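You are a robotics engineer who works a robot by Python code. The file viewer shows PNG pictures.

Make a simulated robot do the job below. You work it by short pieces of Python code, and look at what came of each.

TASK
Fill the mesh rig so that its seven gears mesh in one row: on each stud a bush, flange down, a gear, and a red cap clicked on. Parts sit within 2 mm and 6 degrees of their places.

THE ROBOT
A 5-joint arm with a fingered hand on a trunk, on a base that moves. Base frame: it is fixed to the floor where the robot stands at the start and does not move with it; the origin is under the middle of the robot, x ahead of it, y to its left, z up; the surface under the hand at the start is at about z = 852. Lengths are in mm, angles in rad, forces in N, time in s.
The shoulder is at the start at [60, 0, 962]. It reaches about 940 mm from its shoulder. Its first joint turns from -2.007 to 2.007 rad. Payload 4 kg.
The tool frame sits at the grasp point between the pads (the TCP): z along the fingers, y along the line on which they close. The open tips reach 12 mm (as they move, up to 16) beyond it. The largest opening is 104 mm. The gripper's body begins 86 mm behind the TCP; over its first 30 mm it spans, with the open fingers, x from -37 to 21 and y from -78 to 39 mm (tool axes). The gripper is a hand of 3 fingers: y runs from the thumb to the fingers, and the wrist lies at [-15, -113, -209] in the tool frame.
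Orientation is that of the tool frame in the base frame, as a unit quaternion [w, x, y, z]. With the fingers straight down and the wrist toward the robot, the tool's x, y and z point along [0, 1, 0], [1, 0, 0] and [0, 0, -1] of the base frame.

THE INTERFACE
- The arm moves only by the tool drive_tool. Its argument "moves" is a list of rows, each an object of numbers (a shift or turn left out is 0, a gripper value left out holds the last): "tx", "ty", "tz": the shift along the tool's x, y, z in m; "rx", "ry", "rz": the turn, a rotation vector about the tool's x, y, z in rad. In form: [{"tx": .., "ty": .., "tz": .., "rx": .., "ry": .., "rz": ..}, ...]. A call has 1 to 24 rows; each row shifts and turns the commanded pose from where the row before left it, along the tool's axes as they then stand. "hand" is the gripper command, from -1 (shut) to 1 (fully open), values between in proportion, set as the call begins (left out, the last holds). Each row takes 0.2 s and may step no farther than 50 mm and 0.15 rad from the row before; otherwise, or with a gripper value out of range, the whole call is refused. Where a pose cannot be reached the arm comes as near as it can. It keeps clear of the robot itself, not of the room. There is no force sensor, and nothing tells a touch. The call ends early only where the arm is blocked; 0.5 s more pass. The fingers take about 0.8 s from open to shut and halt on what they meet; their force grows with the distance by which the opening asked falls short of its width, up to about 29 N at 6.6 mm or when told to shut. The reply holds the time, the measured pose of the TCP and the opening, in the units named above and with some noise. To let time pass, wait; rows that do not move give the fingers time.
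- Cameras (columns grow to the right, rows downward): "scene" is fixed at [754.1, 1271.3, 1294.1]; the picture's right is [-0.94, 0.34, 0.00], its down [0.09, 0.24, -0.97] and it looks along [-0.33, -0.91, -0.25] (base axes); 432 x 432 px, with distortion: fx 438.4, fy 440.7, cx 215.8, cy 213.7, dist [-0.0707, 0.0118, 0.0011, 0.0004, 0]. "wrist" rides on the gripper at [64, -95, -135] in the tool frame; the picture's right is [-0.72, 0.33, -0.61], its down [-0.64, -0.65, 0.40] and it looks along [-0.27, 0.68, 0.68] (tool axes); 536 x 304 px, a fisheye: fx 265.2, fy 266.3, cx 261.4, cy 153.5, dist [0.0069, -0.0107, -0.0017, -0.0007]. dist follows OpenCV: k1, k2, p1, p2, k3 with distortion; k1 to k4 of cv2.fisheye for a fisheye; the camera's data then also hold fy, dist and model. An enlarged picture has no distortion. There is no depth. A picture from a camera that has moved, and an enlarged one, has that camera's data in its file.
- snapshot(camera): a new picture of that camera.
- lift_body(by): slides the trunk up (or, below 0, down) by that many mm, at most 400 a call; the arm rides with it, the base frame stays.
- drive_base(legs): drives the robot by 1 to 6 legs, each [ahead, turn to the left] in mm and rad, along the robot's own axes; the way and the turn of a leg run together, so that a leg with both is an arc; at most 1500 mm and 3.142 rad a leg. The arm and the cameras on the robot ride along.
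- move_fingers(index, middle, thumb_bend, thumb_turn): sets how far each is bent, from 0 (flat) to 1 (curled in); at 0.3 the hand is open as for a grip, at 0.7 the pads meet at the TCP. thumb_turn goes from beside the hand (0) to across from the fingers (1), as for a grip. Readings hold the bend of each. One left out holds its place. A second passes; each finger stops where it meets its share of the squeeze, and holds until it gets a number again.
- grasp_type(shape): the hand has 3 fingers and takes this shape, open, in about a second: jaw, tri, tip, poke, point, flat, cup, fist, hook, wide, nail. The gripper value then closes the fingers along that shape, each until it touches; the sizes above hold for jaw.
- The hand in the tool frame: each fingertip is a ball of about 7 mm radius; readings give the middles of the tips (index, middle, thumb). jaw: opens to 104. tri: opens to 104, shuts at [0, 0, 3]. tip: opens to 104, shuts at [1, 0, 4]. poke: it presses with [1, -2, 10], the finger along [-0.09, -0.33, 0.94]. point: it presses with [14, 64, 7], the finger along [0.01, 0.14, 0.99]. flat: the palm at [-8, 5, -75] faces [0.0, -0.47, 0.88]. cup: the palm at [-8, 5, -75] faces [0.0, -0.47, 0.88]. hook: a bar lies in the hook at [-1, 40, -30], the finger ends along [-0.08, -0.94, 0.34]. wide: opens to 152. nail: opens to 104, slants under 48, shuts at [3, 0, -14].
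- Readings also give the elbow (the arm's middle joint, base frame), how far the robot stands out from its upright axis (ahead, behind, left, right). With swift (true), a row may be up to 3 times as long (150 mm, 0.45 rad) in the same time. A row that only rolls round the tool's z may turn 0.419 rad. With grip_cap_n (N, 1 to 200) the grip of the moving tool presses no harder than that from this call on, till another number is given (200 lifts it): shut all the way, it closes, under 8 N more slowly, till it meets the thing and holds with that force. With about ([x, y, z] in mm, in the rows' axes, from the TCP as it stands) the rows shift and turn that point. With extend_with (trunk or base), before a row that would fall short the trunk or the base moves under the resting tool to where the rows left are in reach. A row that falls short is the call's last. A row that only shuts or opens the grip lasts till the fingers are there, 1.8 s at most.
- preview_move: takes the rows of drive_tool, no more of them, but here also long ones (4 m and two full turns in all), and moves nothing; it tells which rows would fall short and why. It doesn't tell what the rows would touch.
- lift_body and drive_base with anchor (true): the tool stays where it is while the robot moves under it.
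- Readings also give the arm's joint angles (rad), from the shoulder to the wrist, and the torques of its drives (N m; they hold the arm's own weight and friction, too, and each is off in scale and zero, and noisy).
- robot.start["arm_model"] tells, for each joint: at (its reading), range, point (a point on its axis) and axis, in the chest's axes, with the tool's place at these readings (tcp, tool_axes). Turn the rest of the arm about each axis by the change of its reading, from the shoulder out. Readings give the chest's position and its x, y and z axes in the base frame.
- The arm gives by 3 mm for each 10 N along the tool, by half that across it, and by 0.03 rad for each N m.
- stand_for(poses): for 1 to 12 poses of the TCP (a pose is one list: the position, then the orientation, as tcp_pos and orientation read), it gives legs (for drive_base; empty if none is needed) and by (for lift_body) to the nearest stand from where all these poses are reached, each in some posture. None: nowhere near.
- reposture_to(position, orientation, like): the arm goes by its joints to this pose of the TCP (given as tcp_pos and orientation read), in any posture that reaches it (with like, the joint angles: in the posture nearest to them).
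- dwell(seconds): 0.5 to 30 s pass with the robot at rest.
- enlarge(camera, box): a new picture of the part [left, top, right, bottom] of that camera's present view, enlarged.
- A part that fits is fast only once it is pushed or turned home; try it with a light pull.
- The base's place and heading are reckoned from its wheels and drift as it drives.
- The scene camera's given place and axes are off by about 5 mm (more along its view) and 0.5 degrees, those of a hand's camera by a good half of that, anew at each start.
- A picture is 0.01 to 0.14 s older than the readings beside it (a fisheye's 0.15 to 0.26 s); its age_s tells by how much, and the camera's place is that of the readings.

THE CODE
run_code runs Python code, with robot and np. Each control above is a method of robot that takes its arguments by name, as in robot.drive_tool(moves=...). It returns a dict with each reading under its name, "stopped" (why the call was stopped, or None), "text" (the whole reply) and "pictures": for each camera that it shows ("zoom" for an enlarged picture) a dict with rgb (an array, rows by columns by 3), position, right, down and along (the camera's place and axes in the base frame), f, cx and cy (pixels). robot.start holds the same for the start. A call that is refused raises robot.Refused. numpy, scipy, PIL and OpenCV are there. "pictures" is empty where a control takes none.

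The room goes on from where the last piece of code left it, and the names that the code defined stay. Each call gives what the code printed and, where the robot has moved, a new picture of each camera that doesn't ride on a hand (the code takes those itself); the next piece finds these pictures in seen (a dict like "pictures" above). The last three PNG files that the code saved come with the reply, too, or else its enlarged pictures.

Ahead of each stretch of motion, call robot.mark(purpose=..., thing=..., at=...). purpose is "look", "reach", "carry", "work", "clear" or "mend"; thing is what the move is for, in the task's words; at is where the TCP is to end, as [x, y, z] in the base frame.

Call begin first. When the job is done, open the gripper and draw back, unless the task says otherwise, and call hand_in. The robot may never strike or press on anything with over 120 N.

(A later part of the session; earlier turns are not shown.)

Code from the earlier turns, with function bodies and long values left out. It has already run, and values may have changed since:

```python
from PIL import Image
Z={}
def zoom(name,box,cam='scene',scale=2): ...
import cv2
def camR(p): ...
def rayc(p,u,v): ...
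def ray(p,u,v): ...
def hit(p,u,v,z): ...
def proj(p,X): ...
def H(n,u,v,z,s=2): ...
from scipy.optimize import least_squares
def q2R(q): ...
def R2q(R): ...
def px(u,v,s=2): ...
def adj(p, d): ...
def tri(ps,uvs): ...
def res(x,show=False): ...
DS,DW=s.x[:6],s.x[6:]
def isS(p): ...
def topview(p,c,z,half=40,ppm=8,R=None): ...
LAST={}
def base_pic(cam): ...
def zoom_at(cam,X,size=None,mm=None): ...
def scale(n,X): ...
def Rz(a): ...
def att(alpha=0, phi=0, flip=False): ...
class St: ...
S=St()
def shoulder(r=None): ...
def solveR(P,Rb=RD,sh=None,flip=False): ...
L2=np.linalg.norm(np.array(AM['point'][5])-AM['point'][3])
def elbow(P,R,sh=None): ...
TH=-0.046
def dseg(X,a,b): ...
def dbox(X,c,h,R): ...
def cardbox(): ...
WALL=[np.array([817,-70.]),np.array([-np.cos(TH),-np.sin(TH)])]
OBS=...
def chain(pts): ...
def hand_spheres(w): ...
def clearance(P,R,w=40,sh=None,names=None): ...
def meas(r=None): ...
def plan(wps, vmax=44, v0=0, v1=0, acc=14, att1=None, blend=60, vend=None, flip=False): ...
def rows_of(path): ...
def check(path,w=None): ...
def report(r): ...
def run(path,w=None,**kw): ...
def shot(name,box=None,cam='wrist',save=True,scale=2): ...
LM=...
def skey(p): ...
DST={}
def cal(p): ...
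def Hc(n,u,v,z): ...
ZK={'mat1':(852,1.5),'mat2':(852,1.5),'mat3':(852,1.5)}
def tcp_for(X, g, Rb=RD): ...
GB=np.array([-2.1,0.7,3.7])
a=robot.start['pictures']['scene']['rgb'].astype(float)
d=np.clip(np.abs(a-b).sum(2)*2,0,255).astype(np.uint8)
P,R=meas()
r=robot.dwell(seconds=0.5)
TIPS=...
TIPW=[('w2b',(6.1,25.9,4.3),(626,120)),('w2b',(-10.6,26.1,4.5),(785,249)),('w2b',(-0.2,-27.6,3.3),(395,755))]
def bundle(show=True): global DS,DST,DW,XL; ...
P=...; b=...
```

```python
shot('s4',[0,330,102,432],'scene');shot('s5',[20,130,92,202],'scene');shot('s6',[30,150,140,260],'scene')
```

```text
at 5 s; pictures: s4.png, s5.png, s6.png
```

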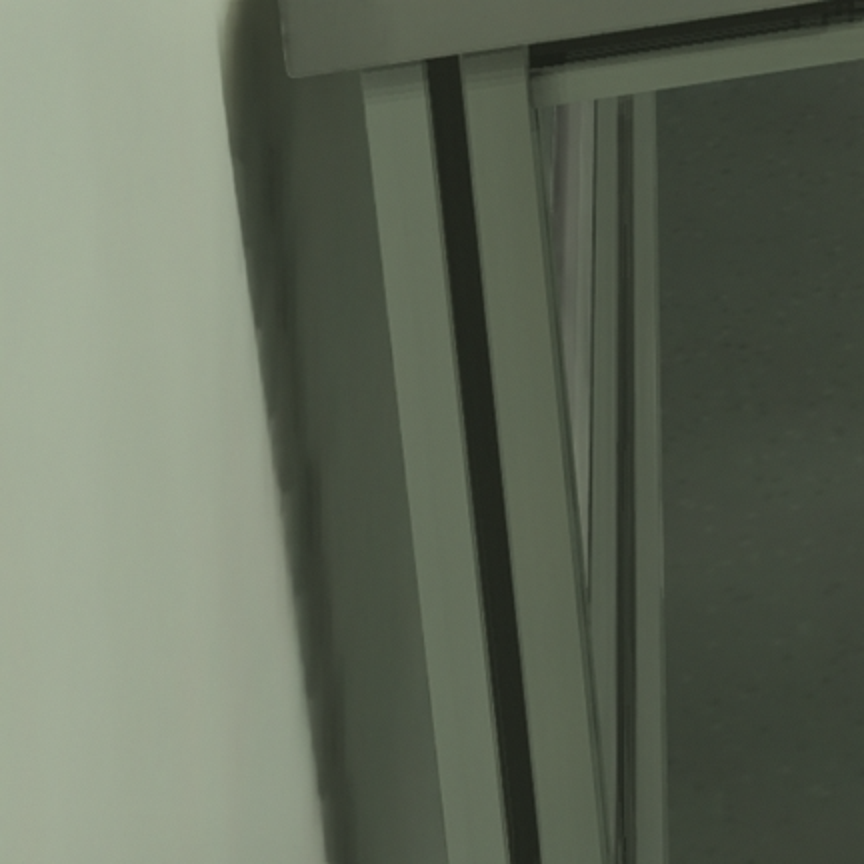

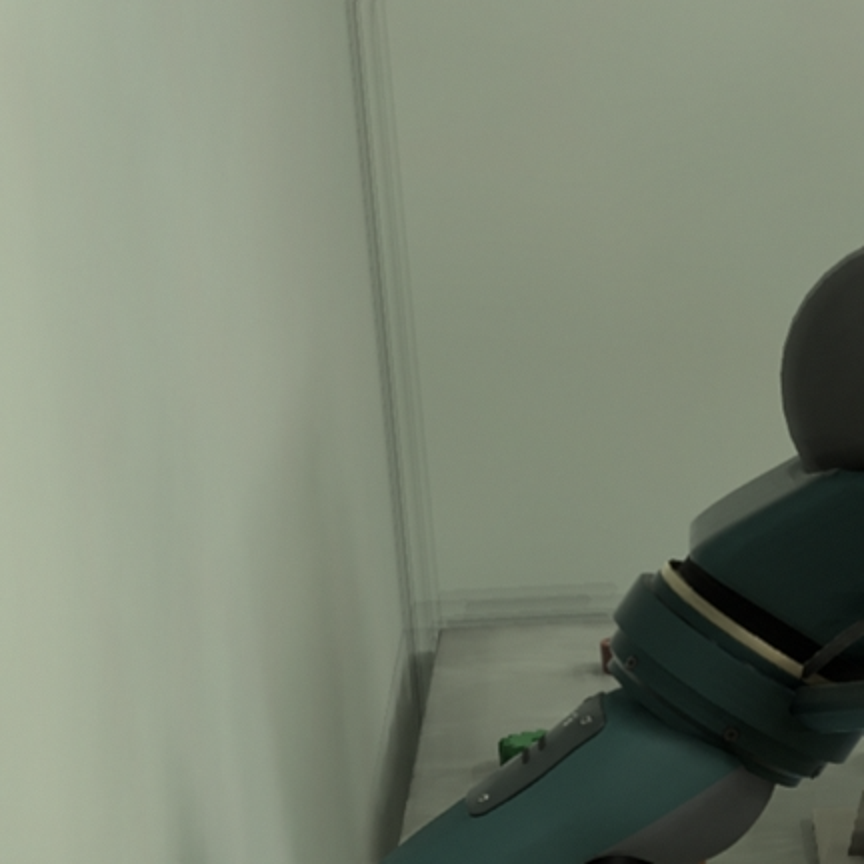

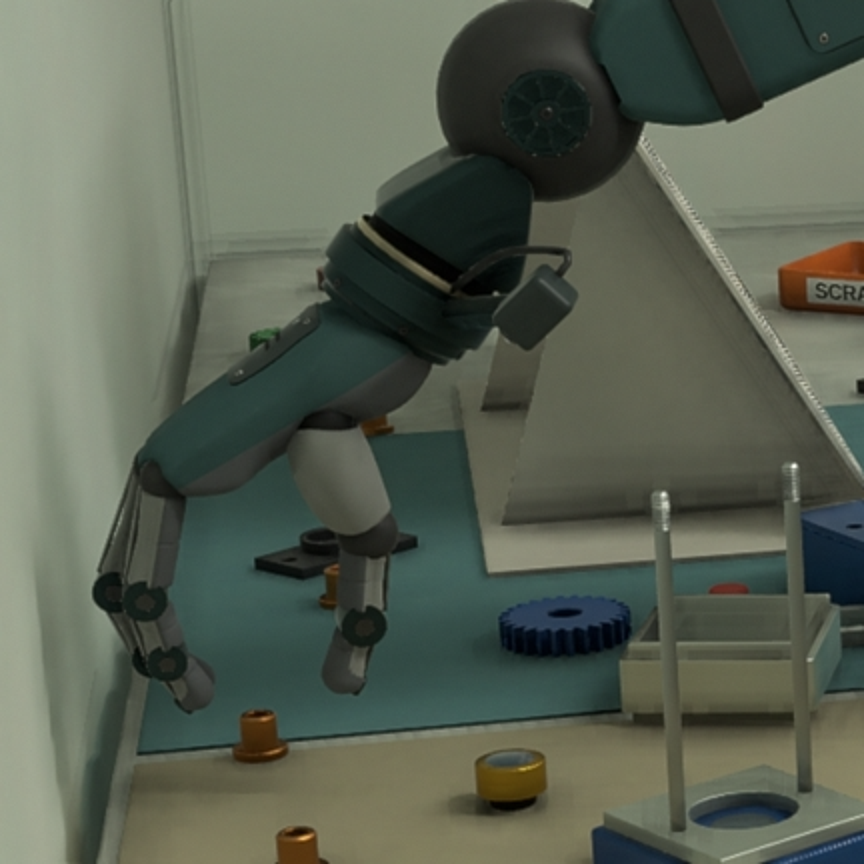

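```python
def hand_spheres(w):
    y=w/2+7.5;k=w/104
    s=[]
    for xt,xb,e in((6,8,0),(-11,-16,6)):
        s+=chain([((xt,y,4),7.5),((xt,y+13-12*k+e/2,-8-5*k),8),((xt+(xb-xt)/2,y+27-26*k+e,-32-5*k),9),((xb,40+e/2,-82),10)])
    s+=chain([((0,-y-1,3),7.5),((0,-y-1-8+16*k,-17-3*k),9.5),((0,-38-1*k,-53),12),((-2,-30,-74),18),((-3,-21,-92),15)])
    for x in(-18,2): s+=chain([((x,25,-89),16),((x,-47,-132),24)])
    s+=chain([((-15,-65,-145),33),((-15,-87,-175),36),((-15,-113,-209),39)])
    s+=chain([((67,-101,-142),16),((69,-107,-149),16)])
    return np.array(s)
def arm_spheres(P,R,w,sh=None):
    s=hand_spheres(w);X=np.array(P)+s[:,:3]@R.T;r=s[:,3]
    W,E=elbow(P,R,sh)
    if E is None: return None,None
    s0=shoulder()[0] if sh is None else sh
    f=np.array(chain([((W),33),(W+(E-W)*.3,33),(W+(E-W)*.75,38),(E,50),(s0,52)]));return np.vstack([X,f[:,:3]]),np.r_[r,f[:,3]]
def clearance(P,R,w=40,sh=None,names=None):
    X,r=arm_spheres(P,R,w,sh)
    if X is None: return {'reach':-1}
    return {k:float(np.min(fn(X)-r)) for k,fn in OBS.items() if names is None or k in names}
def overlay(p,X,r,name,step=2):
    q=cal(p);im=cv2.resize(p['rgb'],None,fx=2,fy=2,interpolation=cv2.INTER_CUBIC);uv=proj(q,X)*2+.5;D=((X-q['position'])@camR(q))[:,2]
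    m=np.zeros(im.shape[:2],np.uint8)
    for (u,v),rr,d in zip(uv,r,D):
        if d>10: cv2.circle(m,(int(round(u)),int(round(v))),int(round(rr/d*q['f']*2)),255,-1)
    cs,_=cv2.findContours(m,cv2.RETR_LIST,cv2.CHAIN_APPROX_NONE);im=im.copy();cv2.drawContours(im,cs,-1,(255,255,0),1);Image.fromarray(im).save(name+'.png')
P,R=meas();X,r=arm_spheres(P,R,36)
overlay(Z['s6'],X,r,'t');shot('s7',[60,90,320,350],'scene',save=False);overlay(Z['s7'],X,r,'t2')
p=cal(Z['s5'])
for uv in[(415,620),(441,628)]:
    d=ray(p,*px(*uv));print(p['position']+d*(-1185-p['position'][1])/d[1])
print(Hc('s3',55,840,851),Hc('s3',135,400,851),Hc('w3c',1000,340,851),Hc('w3c',640,45,851))
```

```text
[  774.2  -1185.     854.14]
[  763.33 -1185.     849.76]
[817.49 138.08 851.  ] [ 804.79 -182.54  851.  ] [807.99  48.38 851.  ] [810.18  88.33 851.  ]
at 5 s; pictures: t.png, t2.png
```

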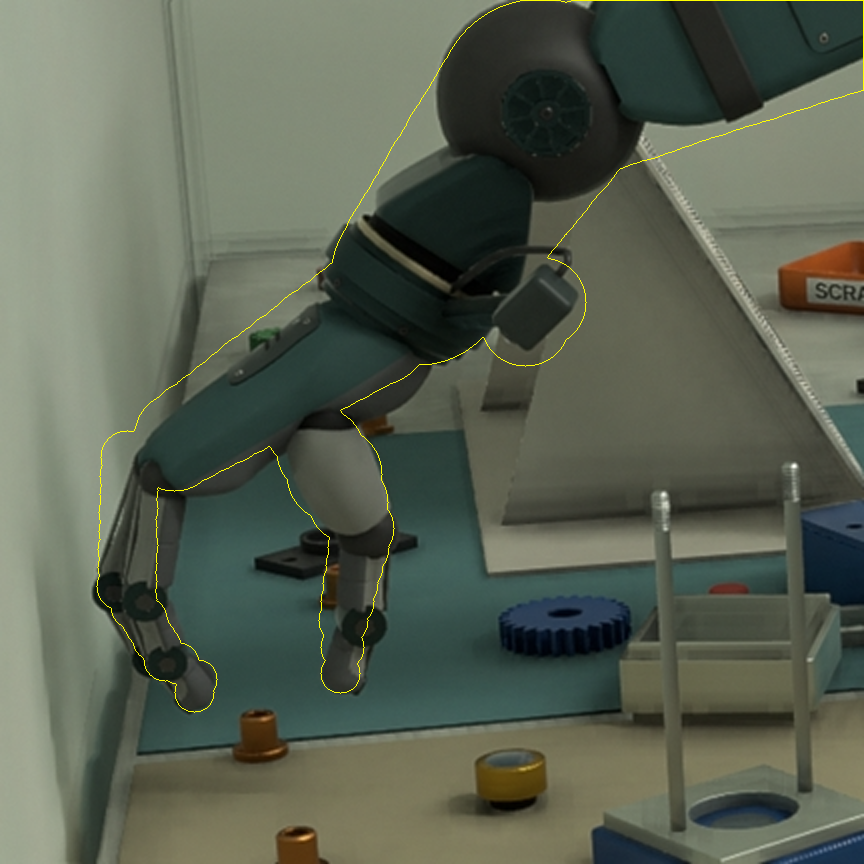

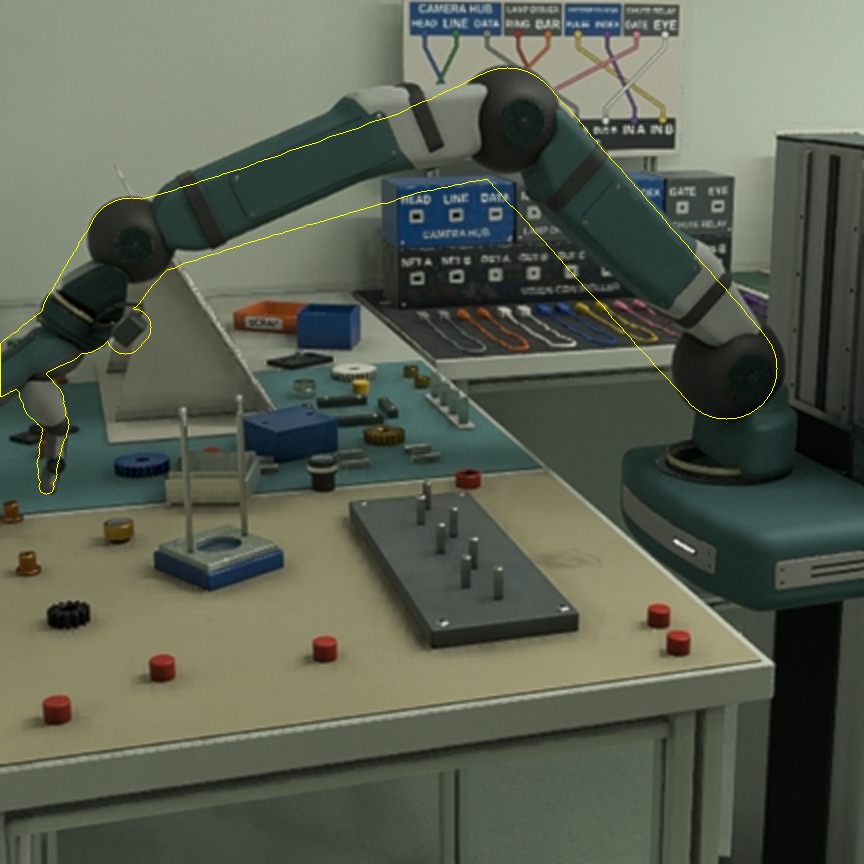

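```python
WALL[0]=np.array([819,-70.])
def arm_spheres(P,R,w,sh=None):
    s=hand_spheres(w);X=np.array(P)+s[:,:3]@R.T;r=s[:,3]
    W,E=elbow(P,R,sh)
    if E is None: return None,None
    s0=shoulder()[0] if sh is None else sh
    e=(W-E)/L2;h=np.r_[(W-s0)[:2],0];h/=np.linalg.norm(h);n=np.cross(np.cross(h,[0,0,1.]),e);n*=np.sign(n@np.array([0,0,1.])*(e@h)+1e-9)
    J=E+e*117+n*25
    f=np.array(chain([(W,31),(W+(J-W)*.3,32),(J,37),(E,45),(s0,52)]));return np.vstack([X,f[:,:3]]),np.r_[r,f[:,3]]
S.P,S.R=meas();S.P=np.array([750.55,-21.3,902.05])
tg=tcp_for([*XL['B2'][:2],864.5],GB)+[-1.5,0,0]
robot.mark(purpose='reach',thing='bush',at=list(tg))
path=plan([tg+[0,0,30],tg],blend=20,acc=9);print(len(path),check(path,30))
r=run(path,w=30);print(r['joint angles'],r['fingertips'])
shot('w4',save=False);shot('w4b',[210,160,300,250]);shot('s8',[35,205,107,277],'scene')
```

```text
6 {'wall': 10}
t 6.7 tcp [751.6 -71.3 866.8] err [-1.26  0.21 -1.4 ] rot [-0.08  0.09 -0.01] w 29.8 stop None
[0.124, 0.696, 0.0, 1.326, 0.0, 0.475, 0.0] [[5.5, 21.9, 4.3], [-10.9, 21.8, 4.0], [-0.2, -23.3, 3.0]]
at 7 s; pictures: scene, w4b.png, s8.png
```

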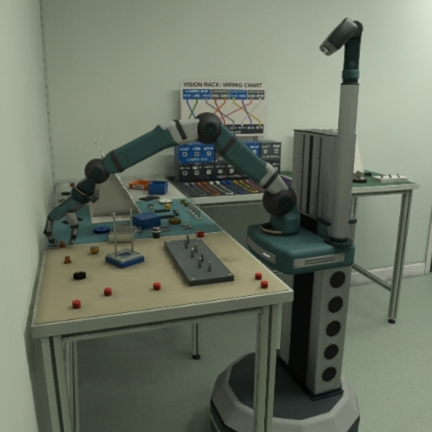

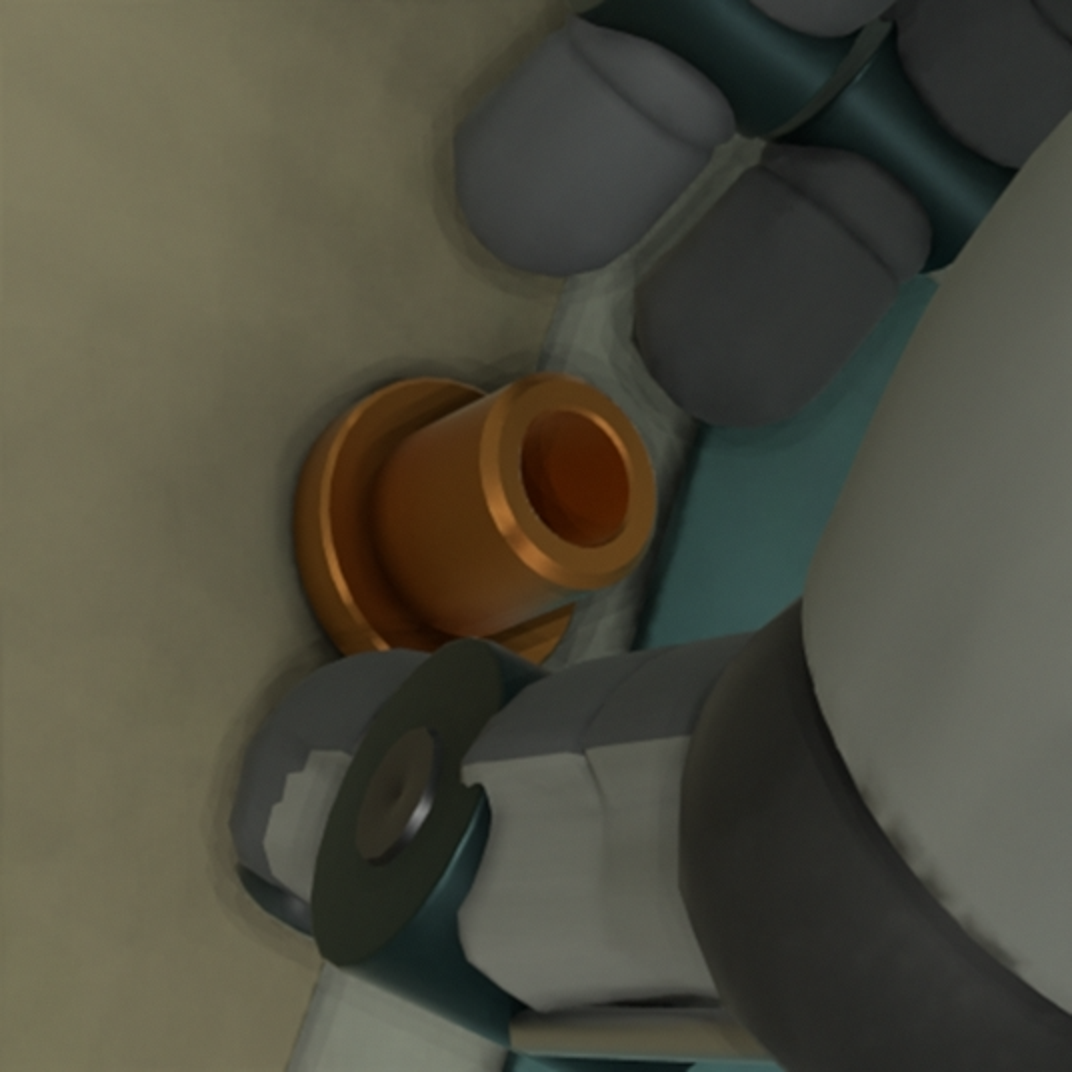

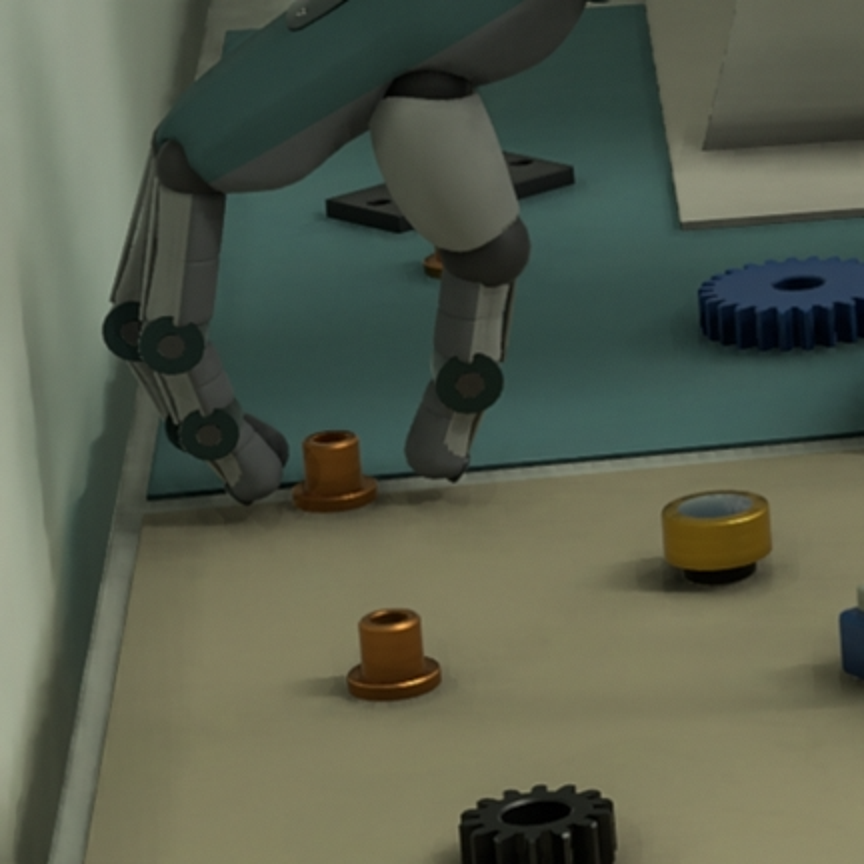

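```python
def stay(n=1): return [(S.P.copy(),S.R.copy(),S.Rb)]*n
def to(P,Rb=None):
    Rb=S.Rb if Rb is None else Rb; P=np.array(P,float); return [(P,solveR(P,Rb),Rb)]
p1=to(S.P+[2.3,0,1.2])
r=run(p1*4,w=0,grip_cap_n=10);S.w=14;print(r['bend'],r['fingertips'])
shot('w5',save=False);shot('w5b',[210,160,300,250]);shot('s9',[35,205,107,277],'scene')
```

```text
t 8.0 tcp [753.8 -70.8 869.3] err [-1.36  0.71 -0.1 ] rot [-0.08  0.09 -0.04] w 6.8 stop None
[0.68, 0.68, 0.65, 1.0] [[5.8, 8.6, 3.7], [-10.5, 9.0, 4.2], [0.4, -14.8, 2.9]]
at 8 s; pictures: scene, w5b.png, s9.png
```

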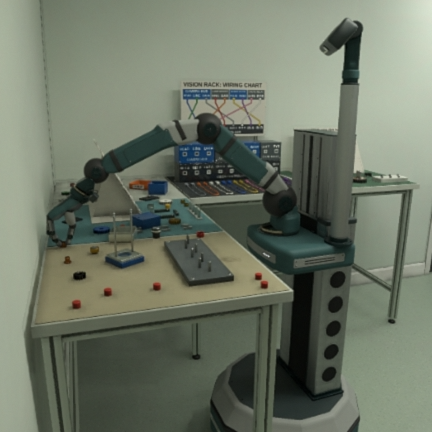

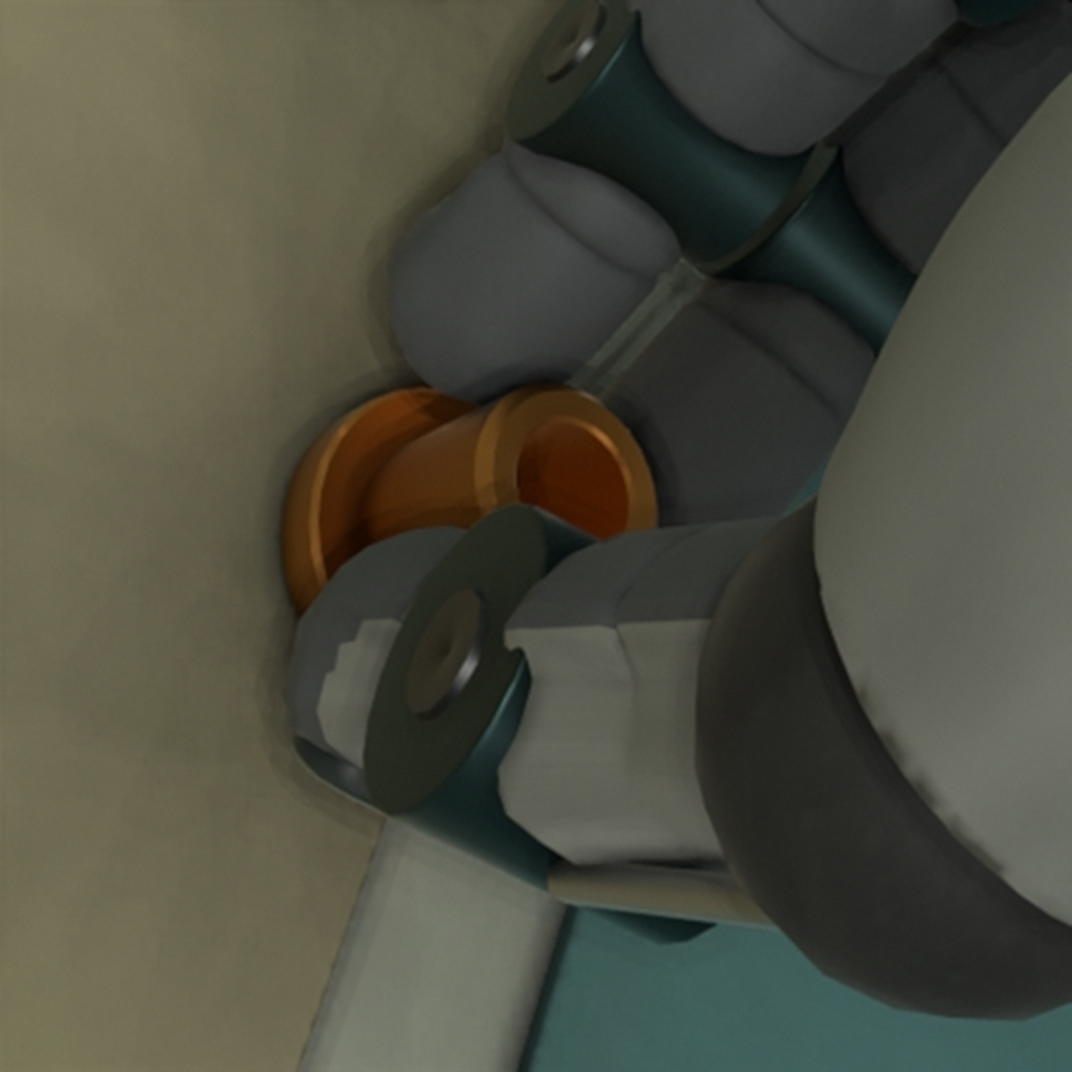

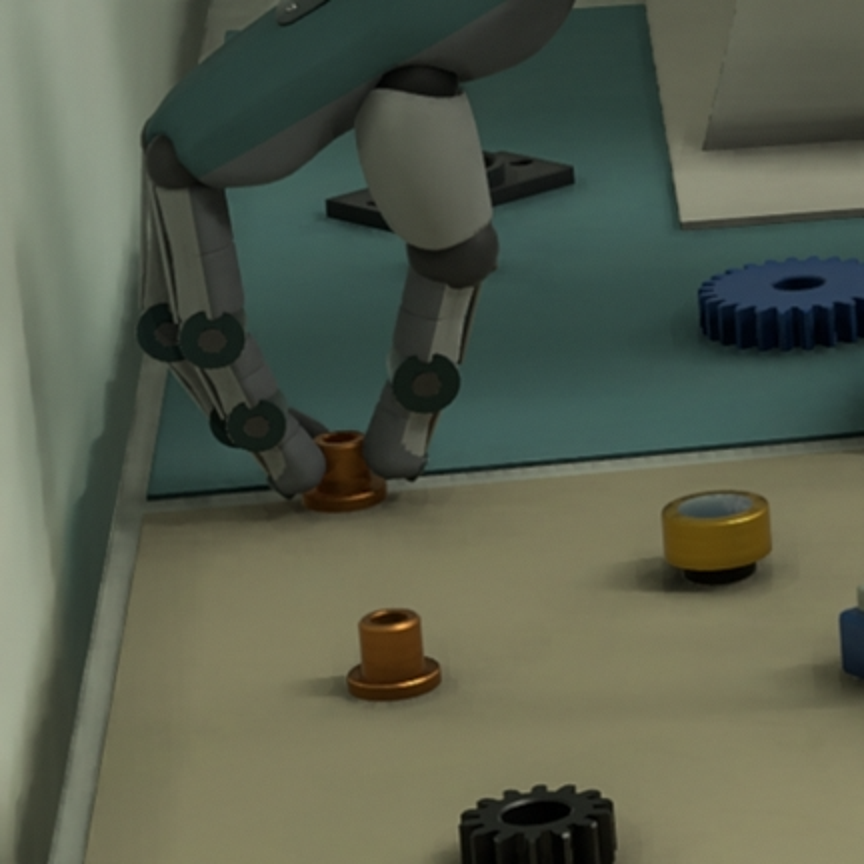

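```python
OBS['rig']=lambda X:dbox(X,(411,178,872),(20,120,22),Rz(TH))
robot.mark(purpose='carry',thing='bush',at=[408,288,885])
path=plan([(752,-71,945),(470,10,975),(420,170,975)],blend=[45,120]);print(len(path),check(path,14))
r=run(path);print(r['joint angles'],r['fingertips'])
shot('w6',save=False);shot('w6a',[0,100,260,304]);shot('w6b',[210,160,300,250]);shot('s10',[150,200,250,300],'scene')
```

```text
15 {'wall': 12}
t 11.6 tcp [419.3 169.  973.4] err [-0.7 -1.  -1.6] rot [ 0.32 -0.35 -0.22] w 5.6 stop None
[-0.403, -0.272, 0.0, 2.283, 0.0, 0.478, 0.003] [[5.8, 7.3, 3.0], [-10.8, 7.7, 4.2], [-0.2, -13.1, 2.8]]
at 12 s; pictures: scene, w6a.png, w6b.png, s10.png
```

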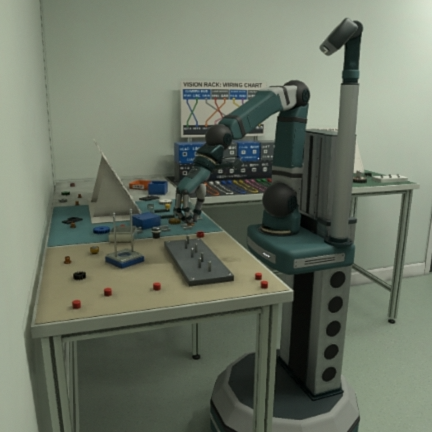

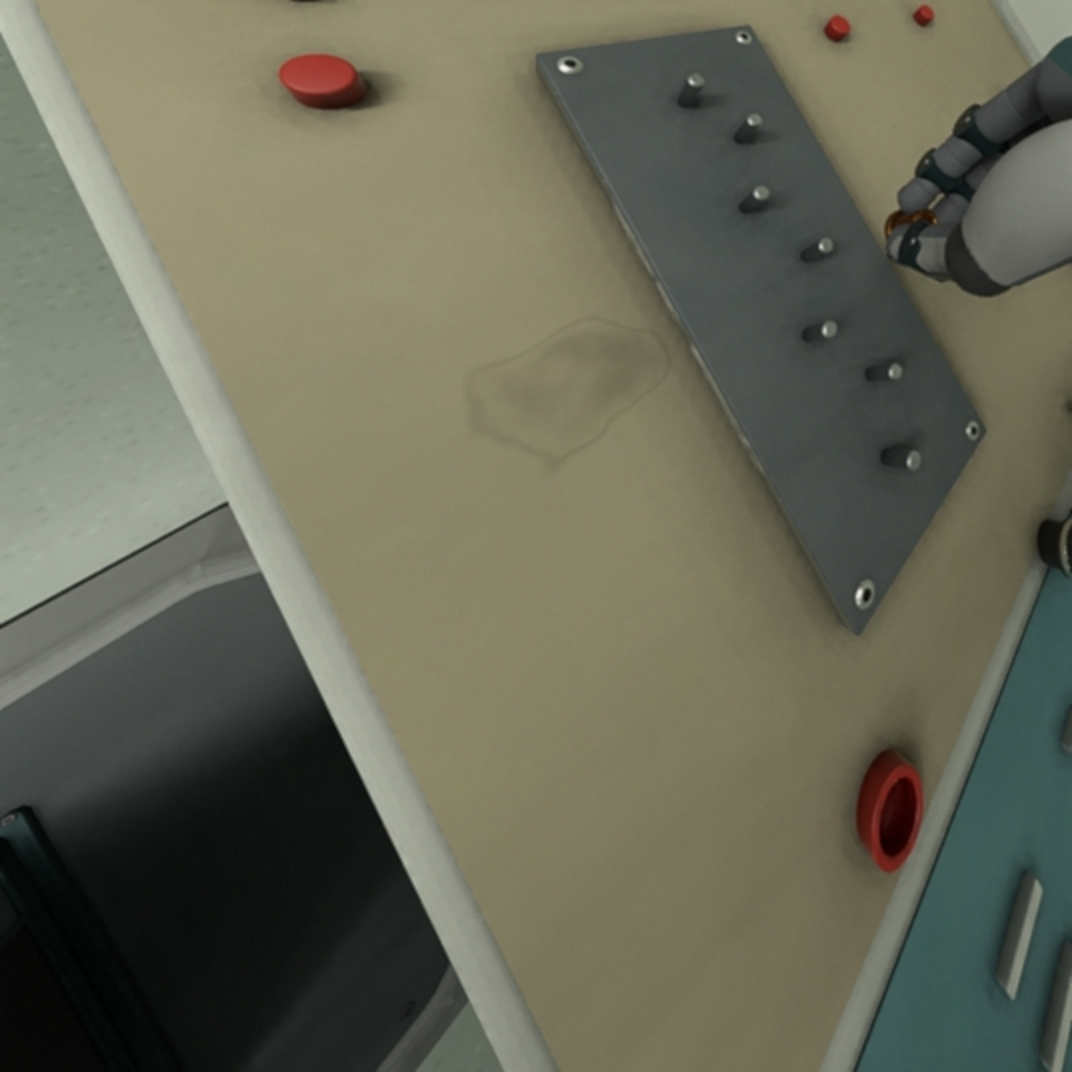

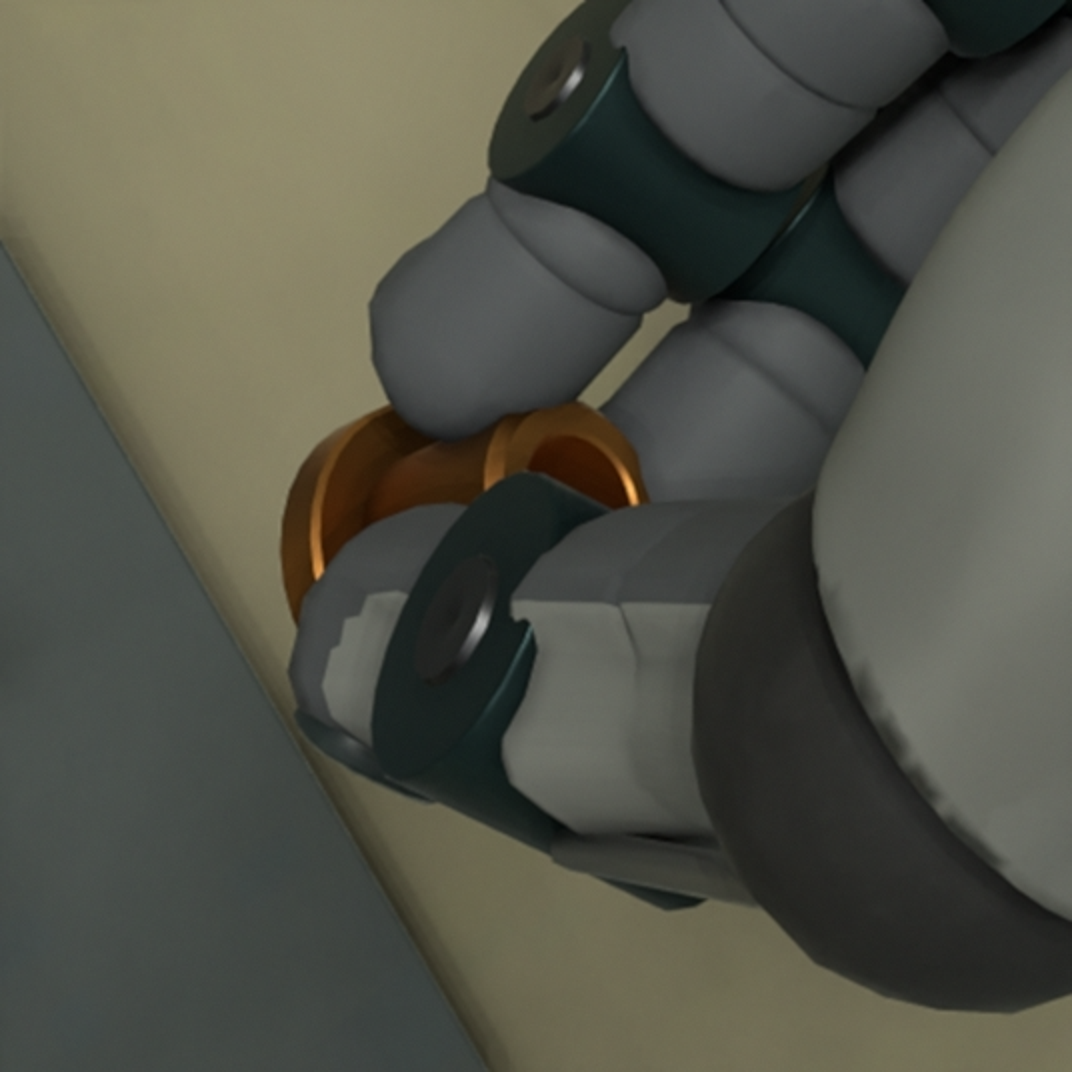

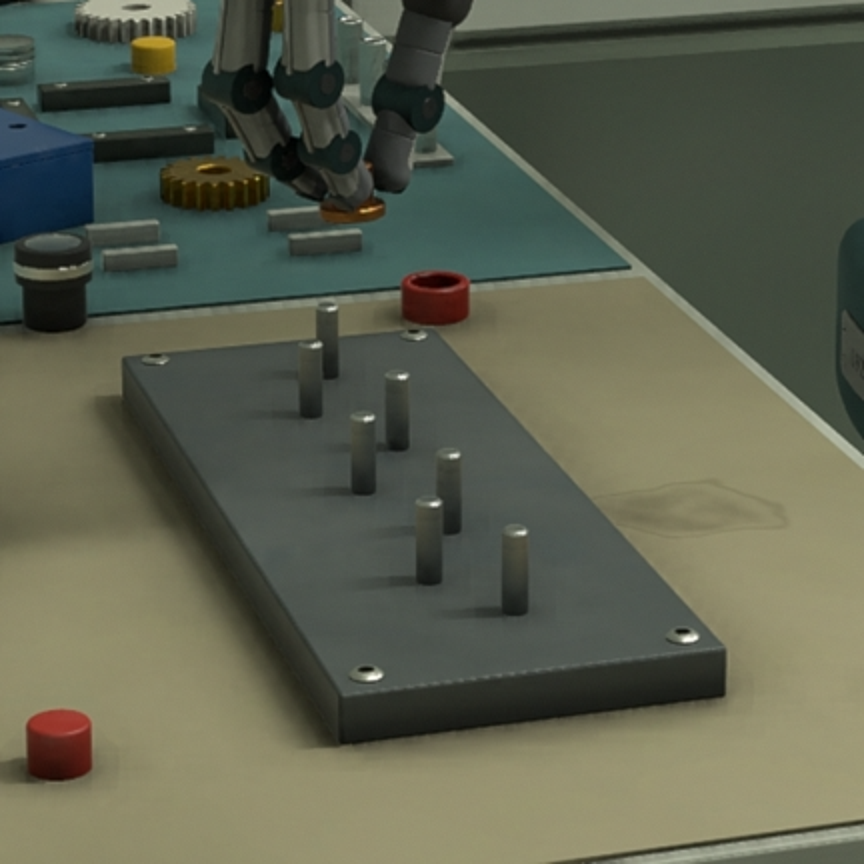

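```python
def zoomX(name,X,cam='wrist',size=None,save=False):
    # enlarged picture centred on the point X as far as the frame allows
    p=cal(LAST[cam]) if cam=='scene' else adj(LAST[cam],DW)
    u,v=proj(p,X)[0];h,w=p['rgb'].shape[:2]
    if size is None: size=72 if cam=='scene' else 84
    l=int(round(np.clip(u-size/2,0,w-size)));t=int(round(np.clip(v-size/2,0,h-size)))
    return shot(name,[l,t,l+size,t+size],cam,save=save)
def crop(p,X,half=60,out=360):
    u,v=proj(cal(p),X)[0];k=out/(2*half);M=np.array([[k,0,out/2-k*u],[0,k,out/2-k*v]])
    return cv2.warpAffine(p['rgb'],M,(out,out),flags=cv2.INTER_CUBIC)
STG=np.array([[*Hc('w6a',u,v,893.5)] for u,v in [(696,80),(755,121),(762,193),(825,245),(829,329),(895,371),(913,460)]]);print(STG)
ims=[]
for i,X in enumerate(STG):
    p=zoomX('w6s%d'%i,X);ims.append(crop(p,X-[0,0,8],80))
zoomX('s11',S.P,'scene');ims.append(crop(Z['s11'],S.P-[0,0,8],60))
Image.fromarray(np.vstack([np.hstack(ims[:4]),np.hstack(ims[4:])])).save('t.png')
shot('s12',[166,222,238,294],'scene')
```

```text
[[407.28 290.29 893.5 ]
 [423.5  258.34 893.5 ]
 [404.97 220.78 893.5 ]
 [419.4  179.67 893.5 ]
 [396.83 143.73 893.5 ]
 [414.83 103.08 893.5 ]
 [397.6   65.56 893.5 ]]
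at 12 s; pictures: t.png, s12.png
```

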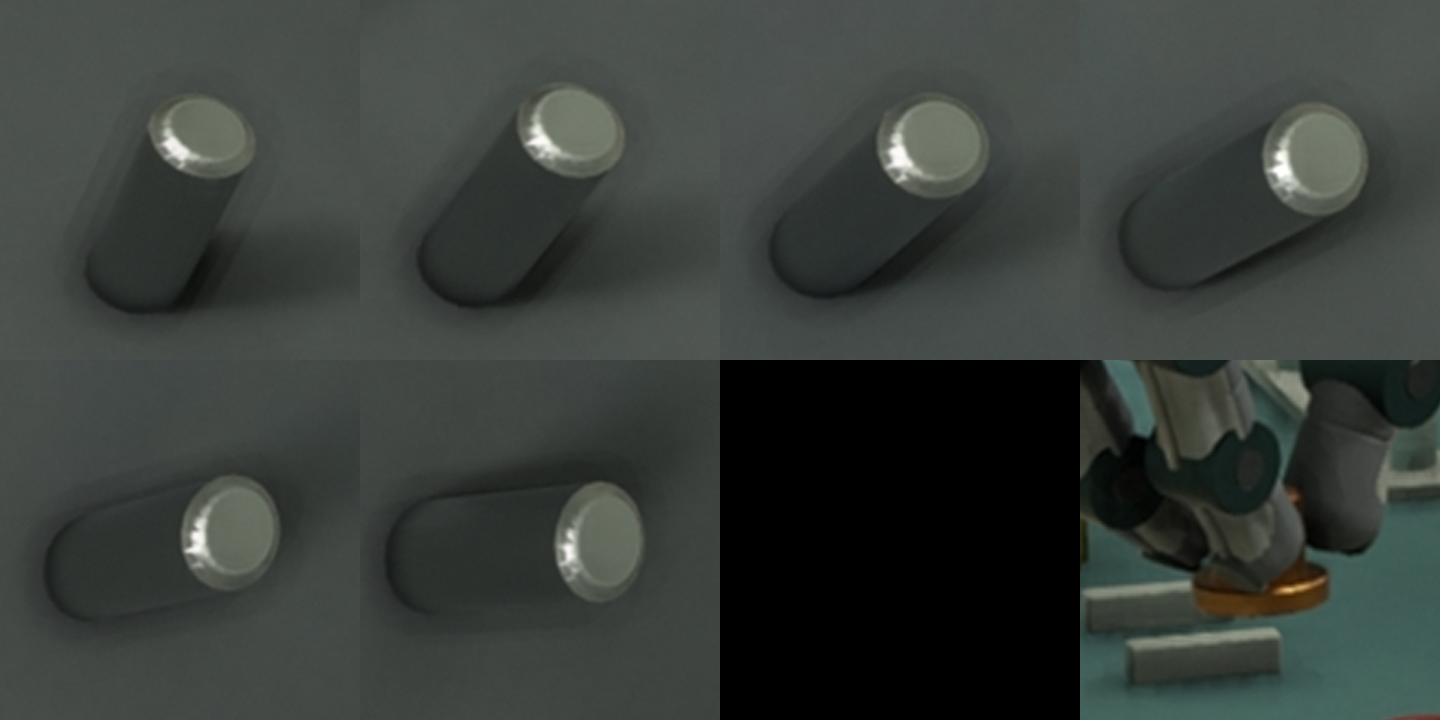

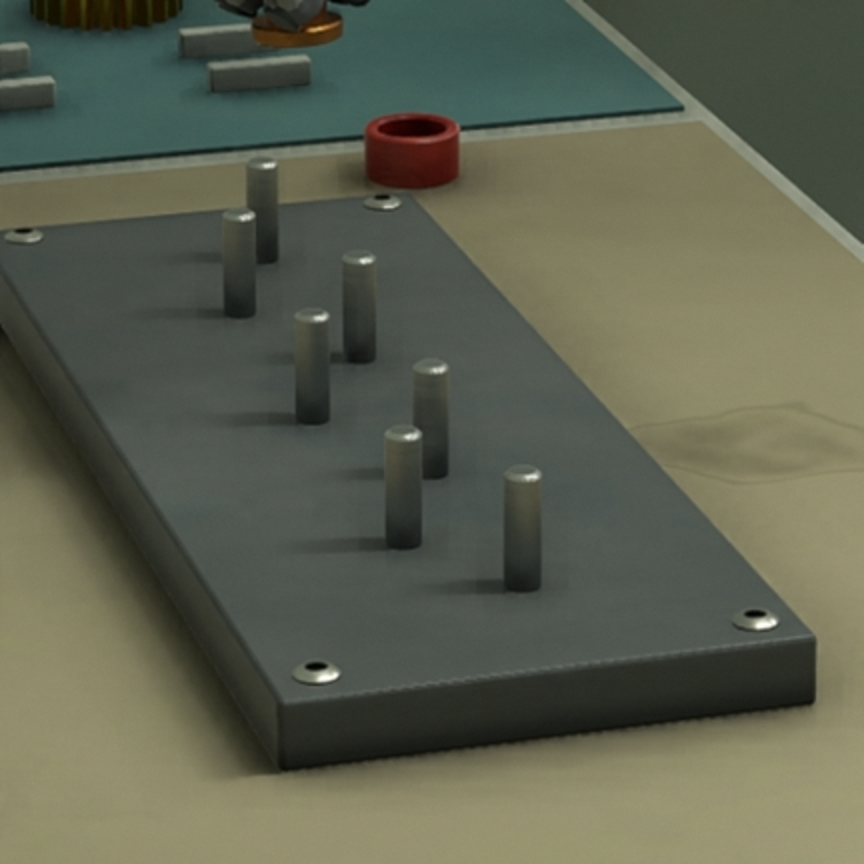

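```python
from scipy.ndimage import map_coordinates, gaussian_filter1d, gaussian_filter
def zoomX(name,X,cam='wrist',size=None,save=False,marg=28):
    p=cal(LAST[cam]) if cam=='scene' else adj(LAST[cam],DW)
    u,v=proj(p,X)[0];h,w=p['rgb'].shape[:2]
    if size is None: size=72 if cam=='scene' else 84
    if v>h-size/2:
        size=max(size,2*(v-h+marg+4));t=min(h-8,2*v-h);b=h
    else: t=max(0,v-size/2);b=t+size
    l=np.clip(u-size/2,0,w-size)
    return shot(name,[round(l),round(t),round(l+size),round(b)],cam,save=save)
def samp(img,uv): 
    return np.stack([map_coordinates(img[...,k],[uv[...,1],uv[...,0]],order=1,mode='nearest') for k in range(img.shape[2])],-1)
def feat(p,kind):
    a=p['rgb'].astype(float)
    if kind=='lum': return a.mean(2,keepdims=True)
    if kind=='orange': return ((a[...,0]-a[...,2])/(a.sum(2)+30)*300)[...,None]
    if kind=='red': return ((a[...,0]-a[...,1])/(a.sum(2)+30)*300)[...,None]
    return a
def circ_edges(q,img,c,r,ang,dr,sign=0,ax=np.eye(3),sm=0.08):
    rr=np.linspace(r-dr,r+dr,61);d=np.cos(ang)[:,None]*ax[:,0]+np.sin(ang)[:,None]*ax[:,1]
    X=np.array(c)+d[:,None,:]*rr[None,:,None];uv=proj(q,X.reshape(-1,3)).reshape(len(ang),-1,2)
    g=gaussian_filter1d(samp(img,uv),sm/(rr[1]-rr[0]),axis=1,order=1,mode='nearest')
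    sc=np.linalg.norm(g,axis=2) if sign==0 else sign*g[...,0]
    k=np.clip(sc.argmax(1),1,59);i=np.arange(len(ang));a,b,cc=sc[i,k-1],sc[i,k],sc[i,k+1]
    off=np.clip((a-cc)/(2*(a-2*b+cc)-1e-9),-1,1);re=rr[k]+off*(rr[1]-rr[0])
    return np.array(c)+d*re[:,None],b
def fit_circle(p,c,r,dr=1.2,sign=0,kind='lum',ang=None,fixr=False,it=3):
    q=cal(p);img=feat(p,kind);c=np.array(c,float);ang=np.linspace(0,2*np.pi,90,endpoint=False) if ang is None else ang
    for k in range(it):
        E,wt=circ_edges(q,img,c,r,ang,dr if k==0 else min(dr,.6),sign)
        f=lambda x:np.linalg.norm(E[:,:2]-x[:2],axis=1)-(r if fixr else x[2])
        s=least_squares(f,[c[0],c[1],r],loss='cauchy',f_scale=.1);c[:2]=s.x[:2]
        if not fixr:r=s.x[2]
    return c,r,np.median(np.abs(f(s.x)))
def addobs(lm,name,X):
    u,v=proj(cal(Z[name]),X)[0]*2+.5;LM.setdefault(lm,[]).append((name,u,v))
zoomX('w6s6',STG[6])
for i,X in enumerate(STG):
    c,r,e=fit_circle(Z['w6s%d'%i],Hc('w6a',*[(696,80),(755,121),(762,193),(825,245),(829,329),(895,371),(913,460)][i],893.5)-[0,0,1.2],4,sign=-1);print(c,round(r,2),round(e,2));addobs('S%d'%(i+1),'w6s%d'%i,c)
for i,(u,v) in enumerate([(522.5,476),(403,435.5),(430.5,369.5),(311.5,317.5),(359,260.5),(239,217),(262,164.5)]): LM['S%d'%(i+1)].append(('s12',u,v))
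LM['rv1']=[('s12',755,613),('w6a',570,64)];LM['rv2']=[('s12',316,666),('w6a',744,36)];LM['rv3']=[('s12',23,231),('w6a',975,430)];LM['rv4']=[('s12',382,197),('w6a',867,594)]
LM['pc1']=[('s12',815,637),('w6a',537,55)];LM['pc2']=[('s12',280,706),('w6a',750,26)];LM['pc4']=[('s12',413,195),('w6a',860,634)]
LM['cap1']=[('i',400,346),('w6a',320,74)];LM['cap4']=[('b',536,576),('w6a',840,24)];LM['cap5']=[('b',288,673),('w6a',927,13)]
LM['B2'].append(('w4b',575,478))
bundle(False)
for n in ['S%d'%i for i in range(1,8)]+['pc1','pc2','pc4','cap1','cap4','cap5','B2','B1n','B3']: print(n,XL[n])
SS=np.array([XL['S%d'%i] for i in range(1,8)]);print(np.linalg.norm(np.diff(SS[:,:2],axis=0),axis=1))
for k in DST: print(k,DST[k][:3],DST[k][3:]*57.3)
```

```text
[407.79 290.36 892.3 ] 3.8 0.12
[424.08 259.05 892.3 ] 3.87 0.08
[405.47 220.64 892.3 ] 3.59 0.11
[420.29 179.05 892.3 ] 4.05 0.02
[397.54 143.44 892.3 ] 3.74 0.13
[415.35 102.18 892.3 ] 4.02 0.03
[398.18  64.29 892.3 ] 4.03 0.04
  outlier cap4 b 3.1753878256446737
  outlier cap4 w6a 84.27876587214222
  outlier cap5 w6a 29.061619181754892
cost 142.90609580197022 DS [4.24 1.81 8.51] [-0.17  0.24 -0.42] DW [-1.54 -1.11 -8.33] [-0.25  0.05 -0.15] sd [0.69 0.77 0.91] [0.17 0.11 0.11]
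S1 [406.51 290.78 893.69]
S2 [422.73 259.62 893.6 ]
S3 [404.18 221.42 893.41]
S4 [418.91 179.99 893.46]
S5 [396.3  144.53 893.3 ]
S6 [413.95 103.47 893.25]
S7 [396.83  65.8  893.32]
pc1 [357.88 335.39 868.5 ]
pc2 [471.73 331.14 867.48]
pc4 [344.68  25.74 867.83]
cap1 [294.8  343.53 866.83]
cap4 [657.73 305.06 862.23]
cap5 [734.06 314.06 846.78]
B2 [753.88 -72.98 868.31]
B1n [744.61  69.89 868.65]
B3 [ 714.49 -278.3   869.55]
[35.12 42.46 43.97 42.05 44.69 41.38]
0.0 [ 0.02 -0.03  0.01] [-0.01 -0.   -0.09]
2.2 [-0.02  0.21 -0.12] [-0.22 -0.05  0.  ]
5.2 [-0.13  0.07  0.04] [-0.01 -0.03 -0.02]
6.7 [ 0.65 -1.28  0.06] [ 0.19  0.14 -0.01]
11.6 [-0.28 -0.01 -0.01] [0.01 0.01 0.18]
at 12 s; pictures: 083_zoom.png
```

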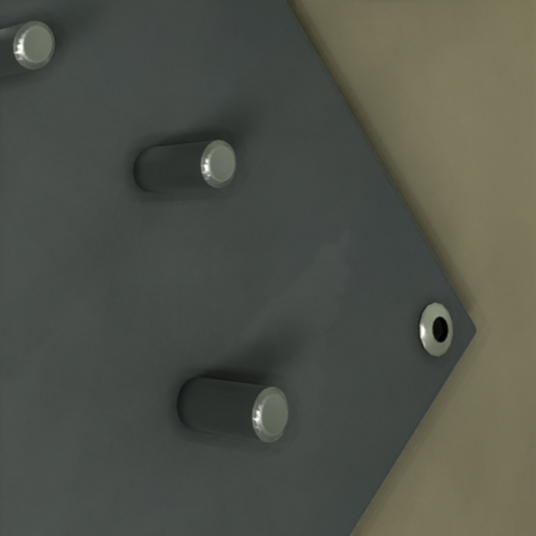

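```python
del LM['cap5'];LM['cap3']=[('a',60,549),('w6a',840,24)];LM['cap4']=[('b',536,576),('w6a',927,13)];LM['B2'].pop()
_feat=feat
def feat(p,kind):
    if kind=='stud': return np.minimum(p['rgb'].astype(float).mean(2,keepdims=True),105)
    return _feat(p,kind)
ims=[]
def drawc(p,X,circles,half=80,out=360):
    q=cal(p);u,v=proj(q,X)[0];k=out/(2*half);im=crop(p,X,half,out).copy()
    for c,r,*ax in circles:
        ax=ax[0] if ax else np.eye(3);a=np.linspace(0,2*np.pi,40,endpoint=False)
        for uu,vv in proj(q,np.array(c)+r*(np.cos(a)[:,None]*ax[:,0]+np.sin(a)[:,None]*ax[:,1])):
            cv2.circle(im,(int(round(((uu-u)*k+out/2)*16)),int(round(((vv-v)*k+out/2)*16))),12,(0,255,255),-1,cv2.LINE_AA,4)
    return im
for i in range(7):
    n='w6s%d'%i;o=LM['S%d'%(i+1)][0];c=Hc(n,o[1],o[2],893.2)
    c,r,e=fit_circle(Z[n],c,4,dr=.9,sign=-1,kind='stud');print(c,round(r,2),round(e,2));u,v=proj(cal(Z[n]),c)[0]*2+.5;LM['S%d'%(i+1)][0]=(n,u,v)
    ims.append(drawc(Z[n],c,[(c,r),(c-[0,0,25],r)]))
ims.append(ims[0]*0)
Image.fromarray(np.vstack([np.hstack(ims[:4]),np.hstack(ims[4:])])).save('t.png')
bundle(False)
for n in ['S%d'%i for i in range(1,8)]+['pc1','pc2','pc4','cap1','cap3','cap4','B2','B1n','B3']: print(n,XL[n])
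SS=np.array([XL['S%d'%i] for i in range(1,8)]);print(np.linalg.norm(np.diff(SS[:,:2],axis=0),axis=1))
for k in DST: print(k,DST[k][:3],DST[k][3:]*57.3)
```

```text
[406.64 291.15 893.2 ] 3.93 0.08
[423.01 259.83 893.2 ] 3.96 0.06
[403.92 221.76 893.2 ] 3.81 0.08
[419.06 179.97 893.2 ] 4.04 0.02
[396.27 144.13 893.2 ] 4.04 0.02
[414.01 103.43 893.2 ] 4.0 0.04
[396.84  65.76 893.2 ] 4.01 0.04
cost 24.686830545977607 DS [ 2.01 -1.3   7.69] [-0.3   0.31 -0.32] DW [-0.9  -1.01 -7.47] [-0.36  0.01 -0.02] sd [0.68 0.75 0.87] [0.16 0.1  0.1 ]
S1 [407.14 289.76 893.77]
S2 [423.42 258.58 893.7 ]
S3 [404.55 220.74 893.4 ]
S4 [419.5  179.04 893.47]
S5 [396.86 143.27 893.19]
S6 [414.48 102.6  893.19]
S7 [397.34  64.96 893.21]
pc1 [358.65 334.37 868.48]
pc2 [472.55 329.65 867.55]
pc4 [345.11  24.83 867.48]
cap1 [295.6  342.76 866.74]
cap3 [549.05 317.48 866.44]
cap4 [662.68 309.52 865.66]
B2 [754.71 -73.58 869.09]
B1n [745.01  68.99 869.31]
B3 [ 714.85 -278.6   869.83]
[35.17 42.29 44.3  42.34 44.32 41.37]
0.0 [ 0.03 -0.09 -0.02] [ 0.04 -0.01 -0.07]
2.2 [ 0.04  0.09 -0.29] [-0.14  0.01  0.01]
5.2 [-0.03 -0.03  0.14] [ 0.03 -0.   -0.02]
11.6 [-0.03  0.02  0.09] [-0.02  0.03  0.09]
at 12 s; pictures: t.png
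```

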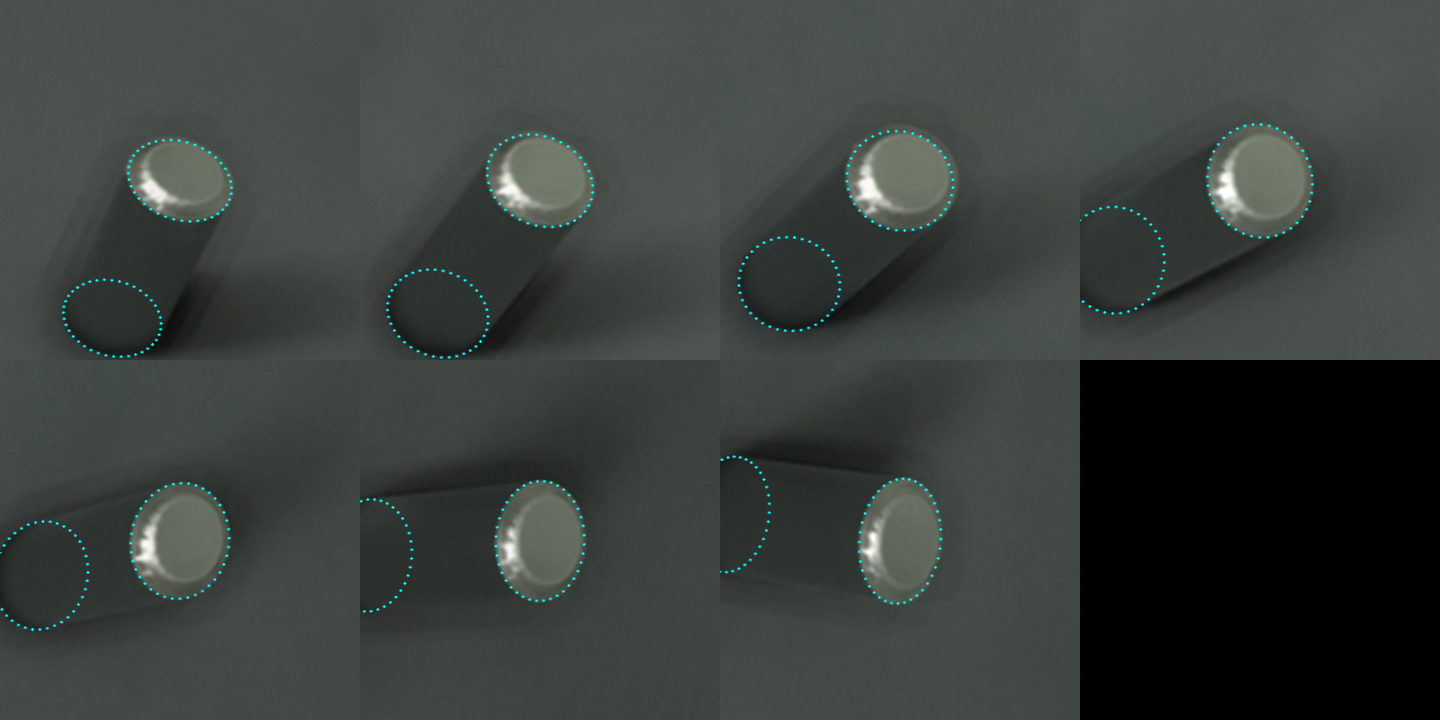

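```python
# size of a standing bush from the rest picture
p=Z['w3c'];q=cal(p);c0=XL['B1n'].copy()
cb,rb,e=fit_circle(p,c0,4.4,dr=.7,sign=1);print('bore',cb,rb,e)
top=np.array([*cb[:2],c0[2]])
ims=[drawc(p,top-[0,0,7],[(top,rb),(top,6.2),(top-[0,0,.9],7.1),(top-[0,0,13],7.1),(top-[0,0,13.4],11),(top-[0,0,16],11)],110,700)]
p=Z['s3'];ims.append(drawc(p,top-[0,0,7],[(top,6.2),(top-[0,0,13],7.1),(top-[0,0,13.4],11),(top-[0,0,16],11)],35,700))
Image.fromarray(np.hstack(ims)).save('t.png')
```

```text
bore [745.09  69.12 869.31] 4.425009493023187 0.07545739777906046
at 12 s; pictures: t.png
```

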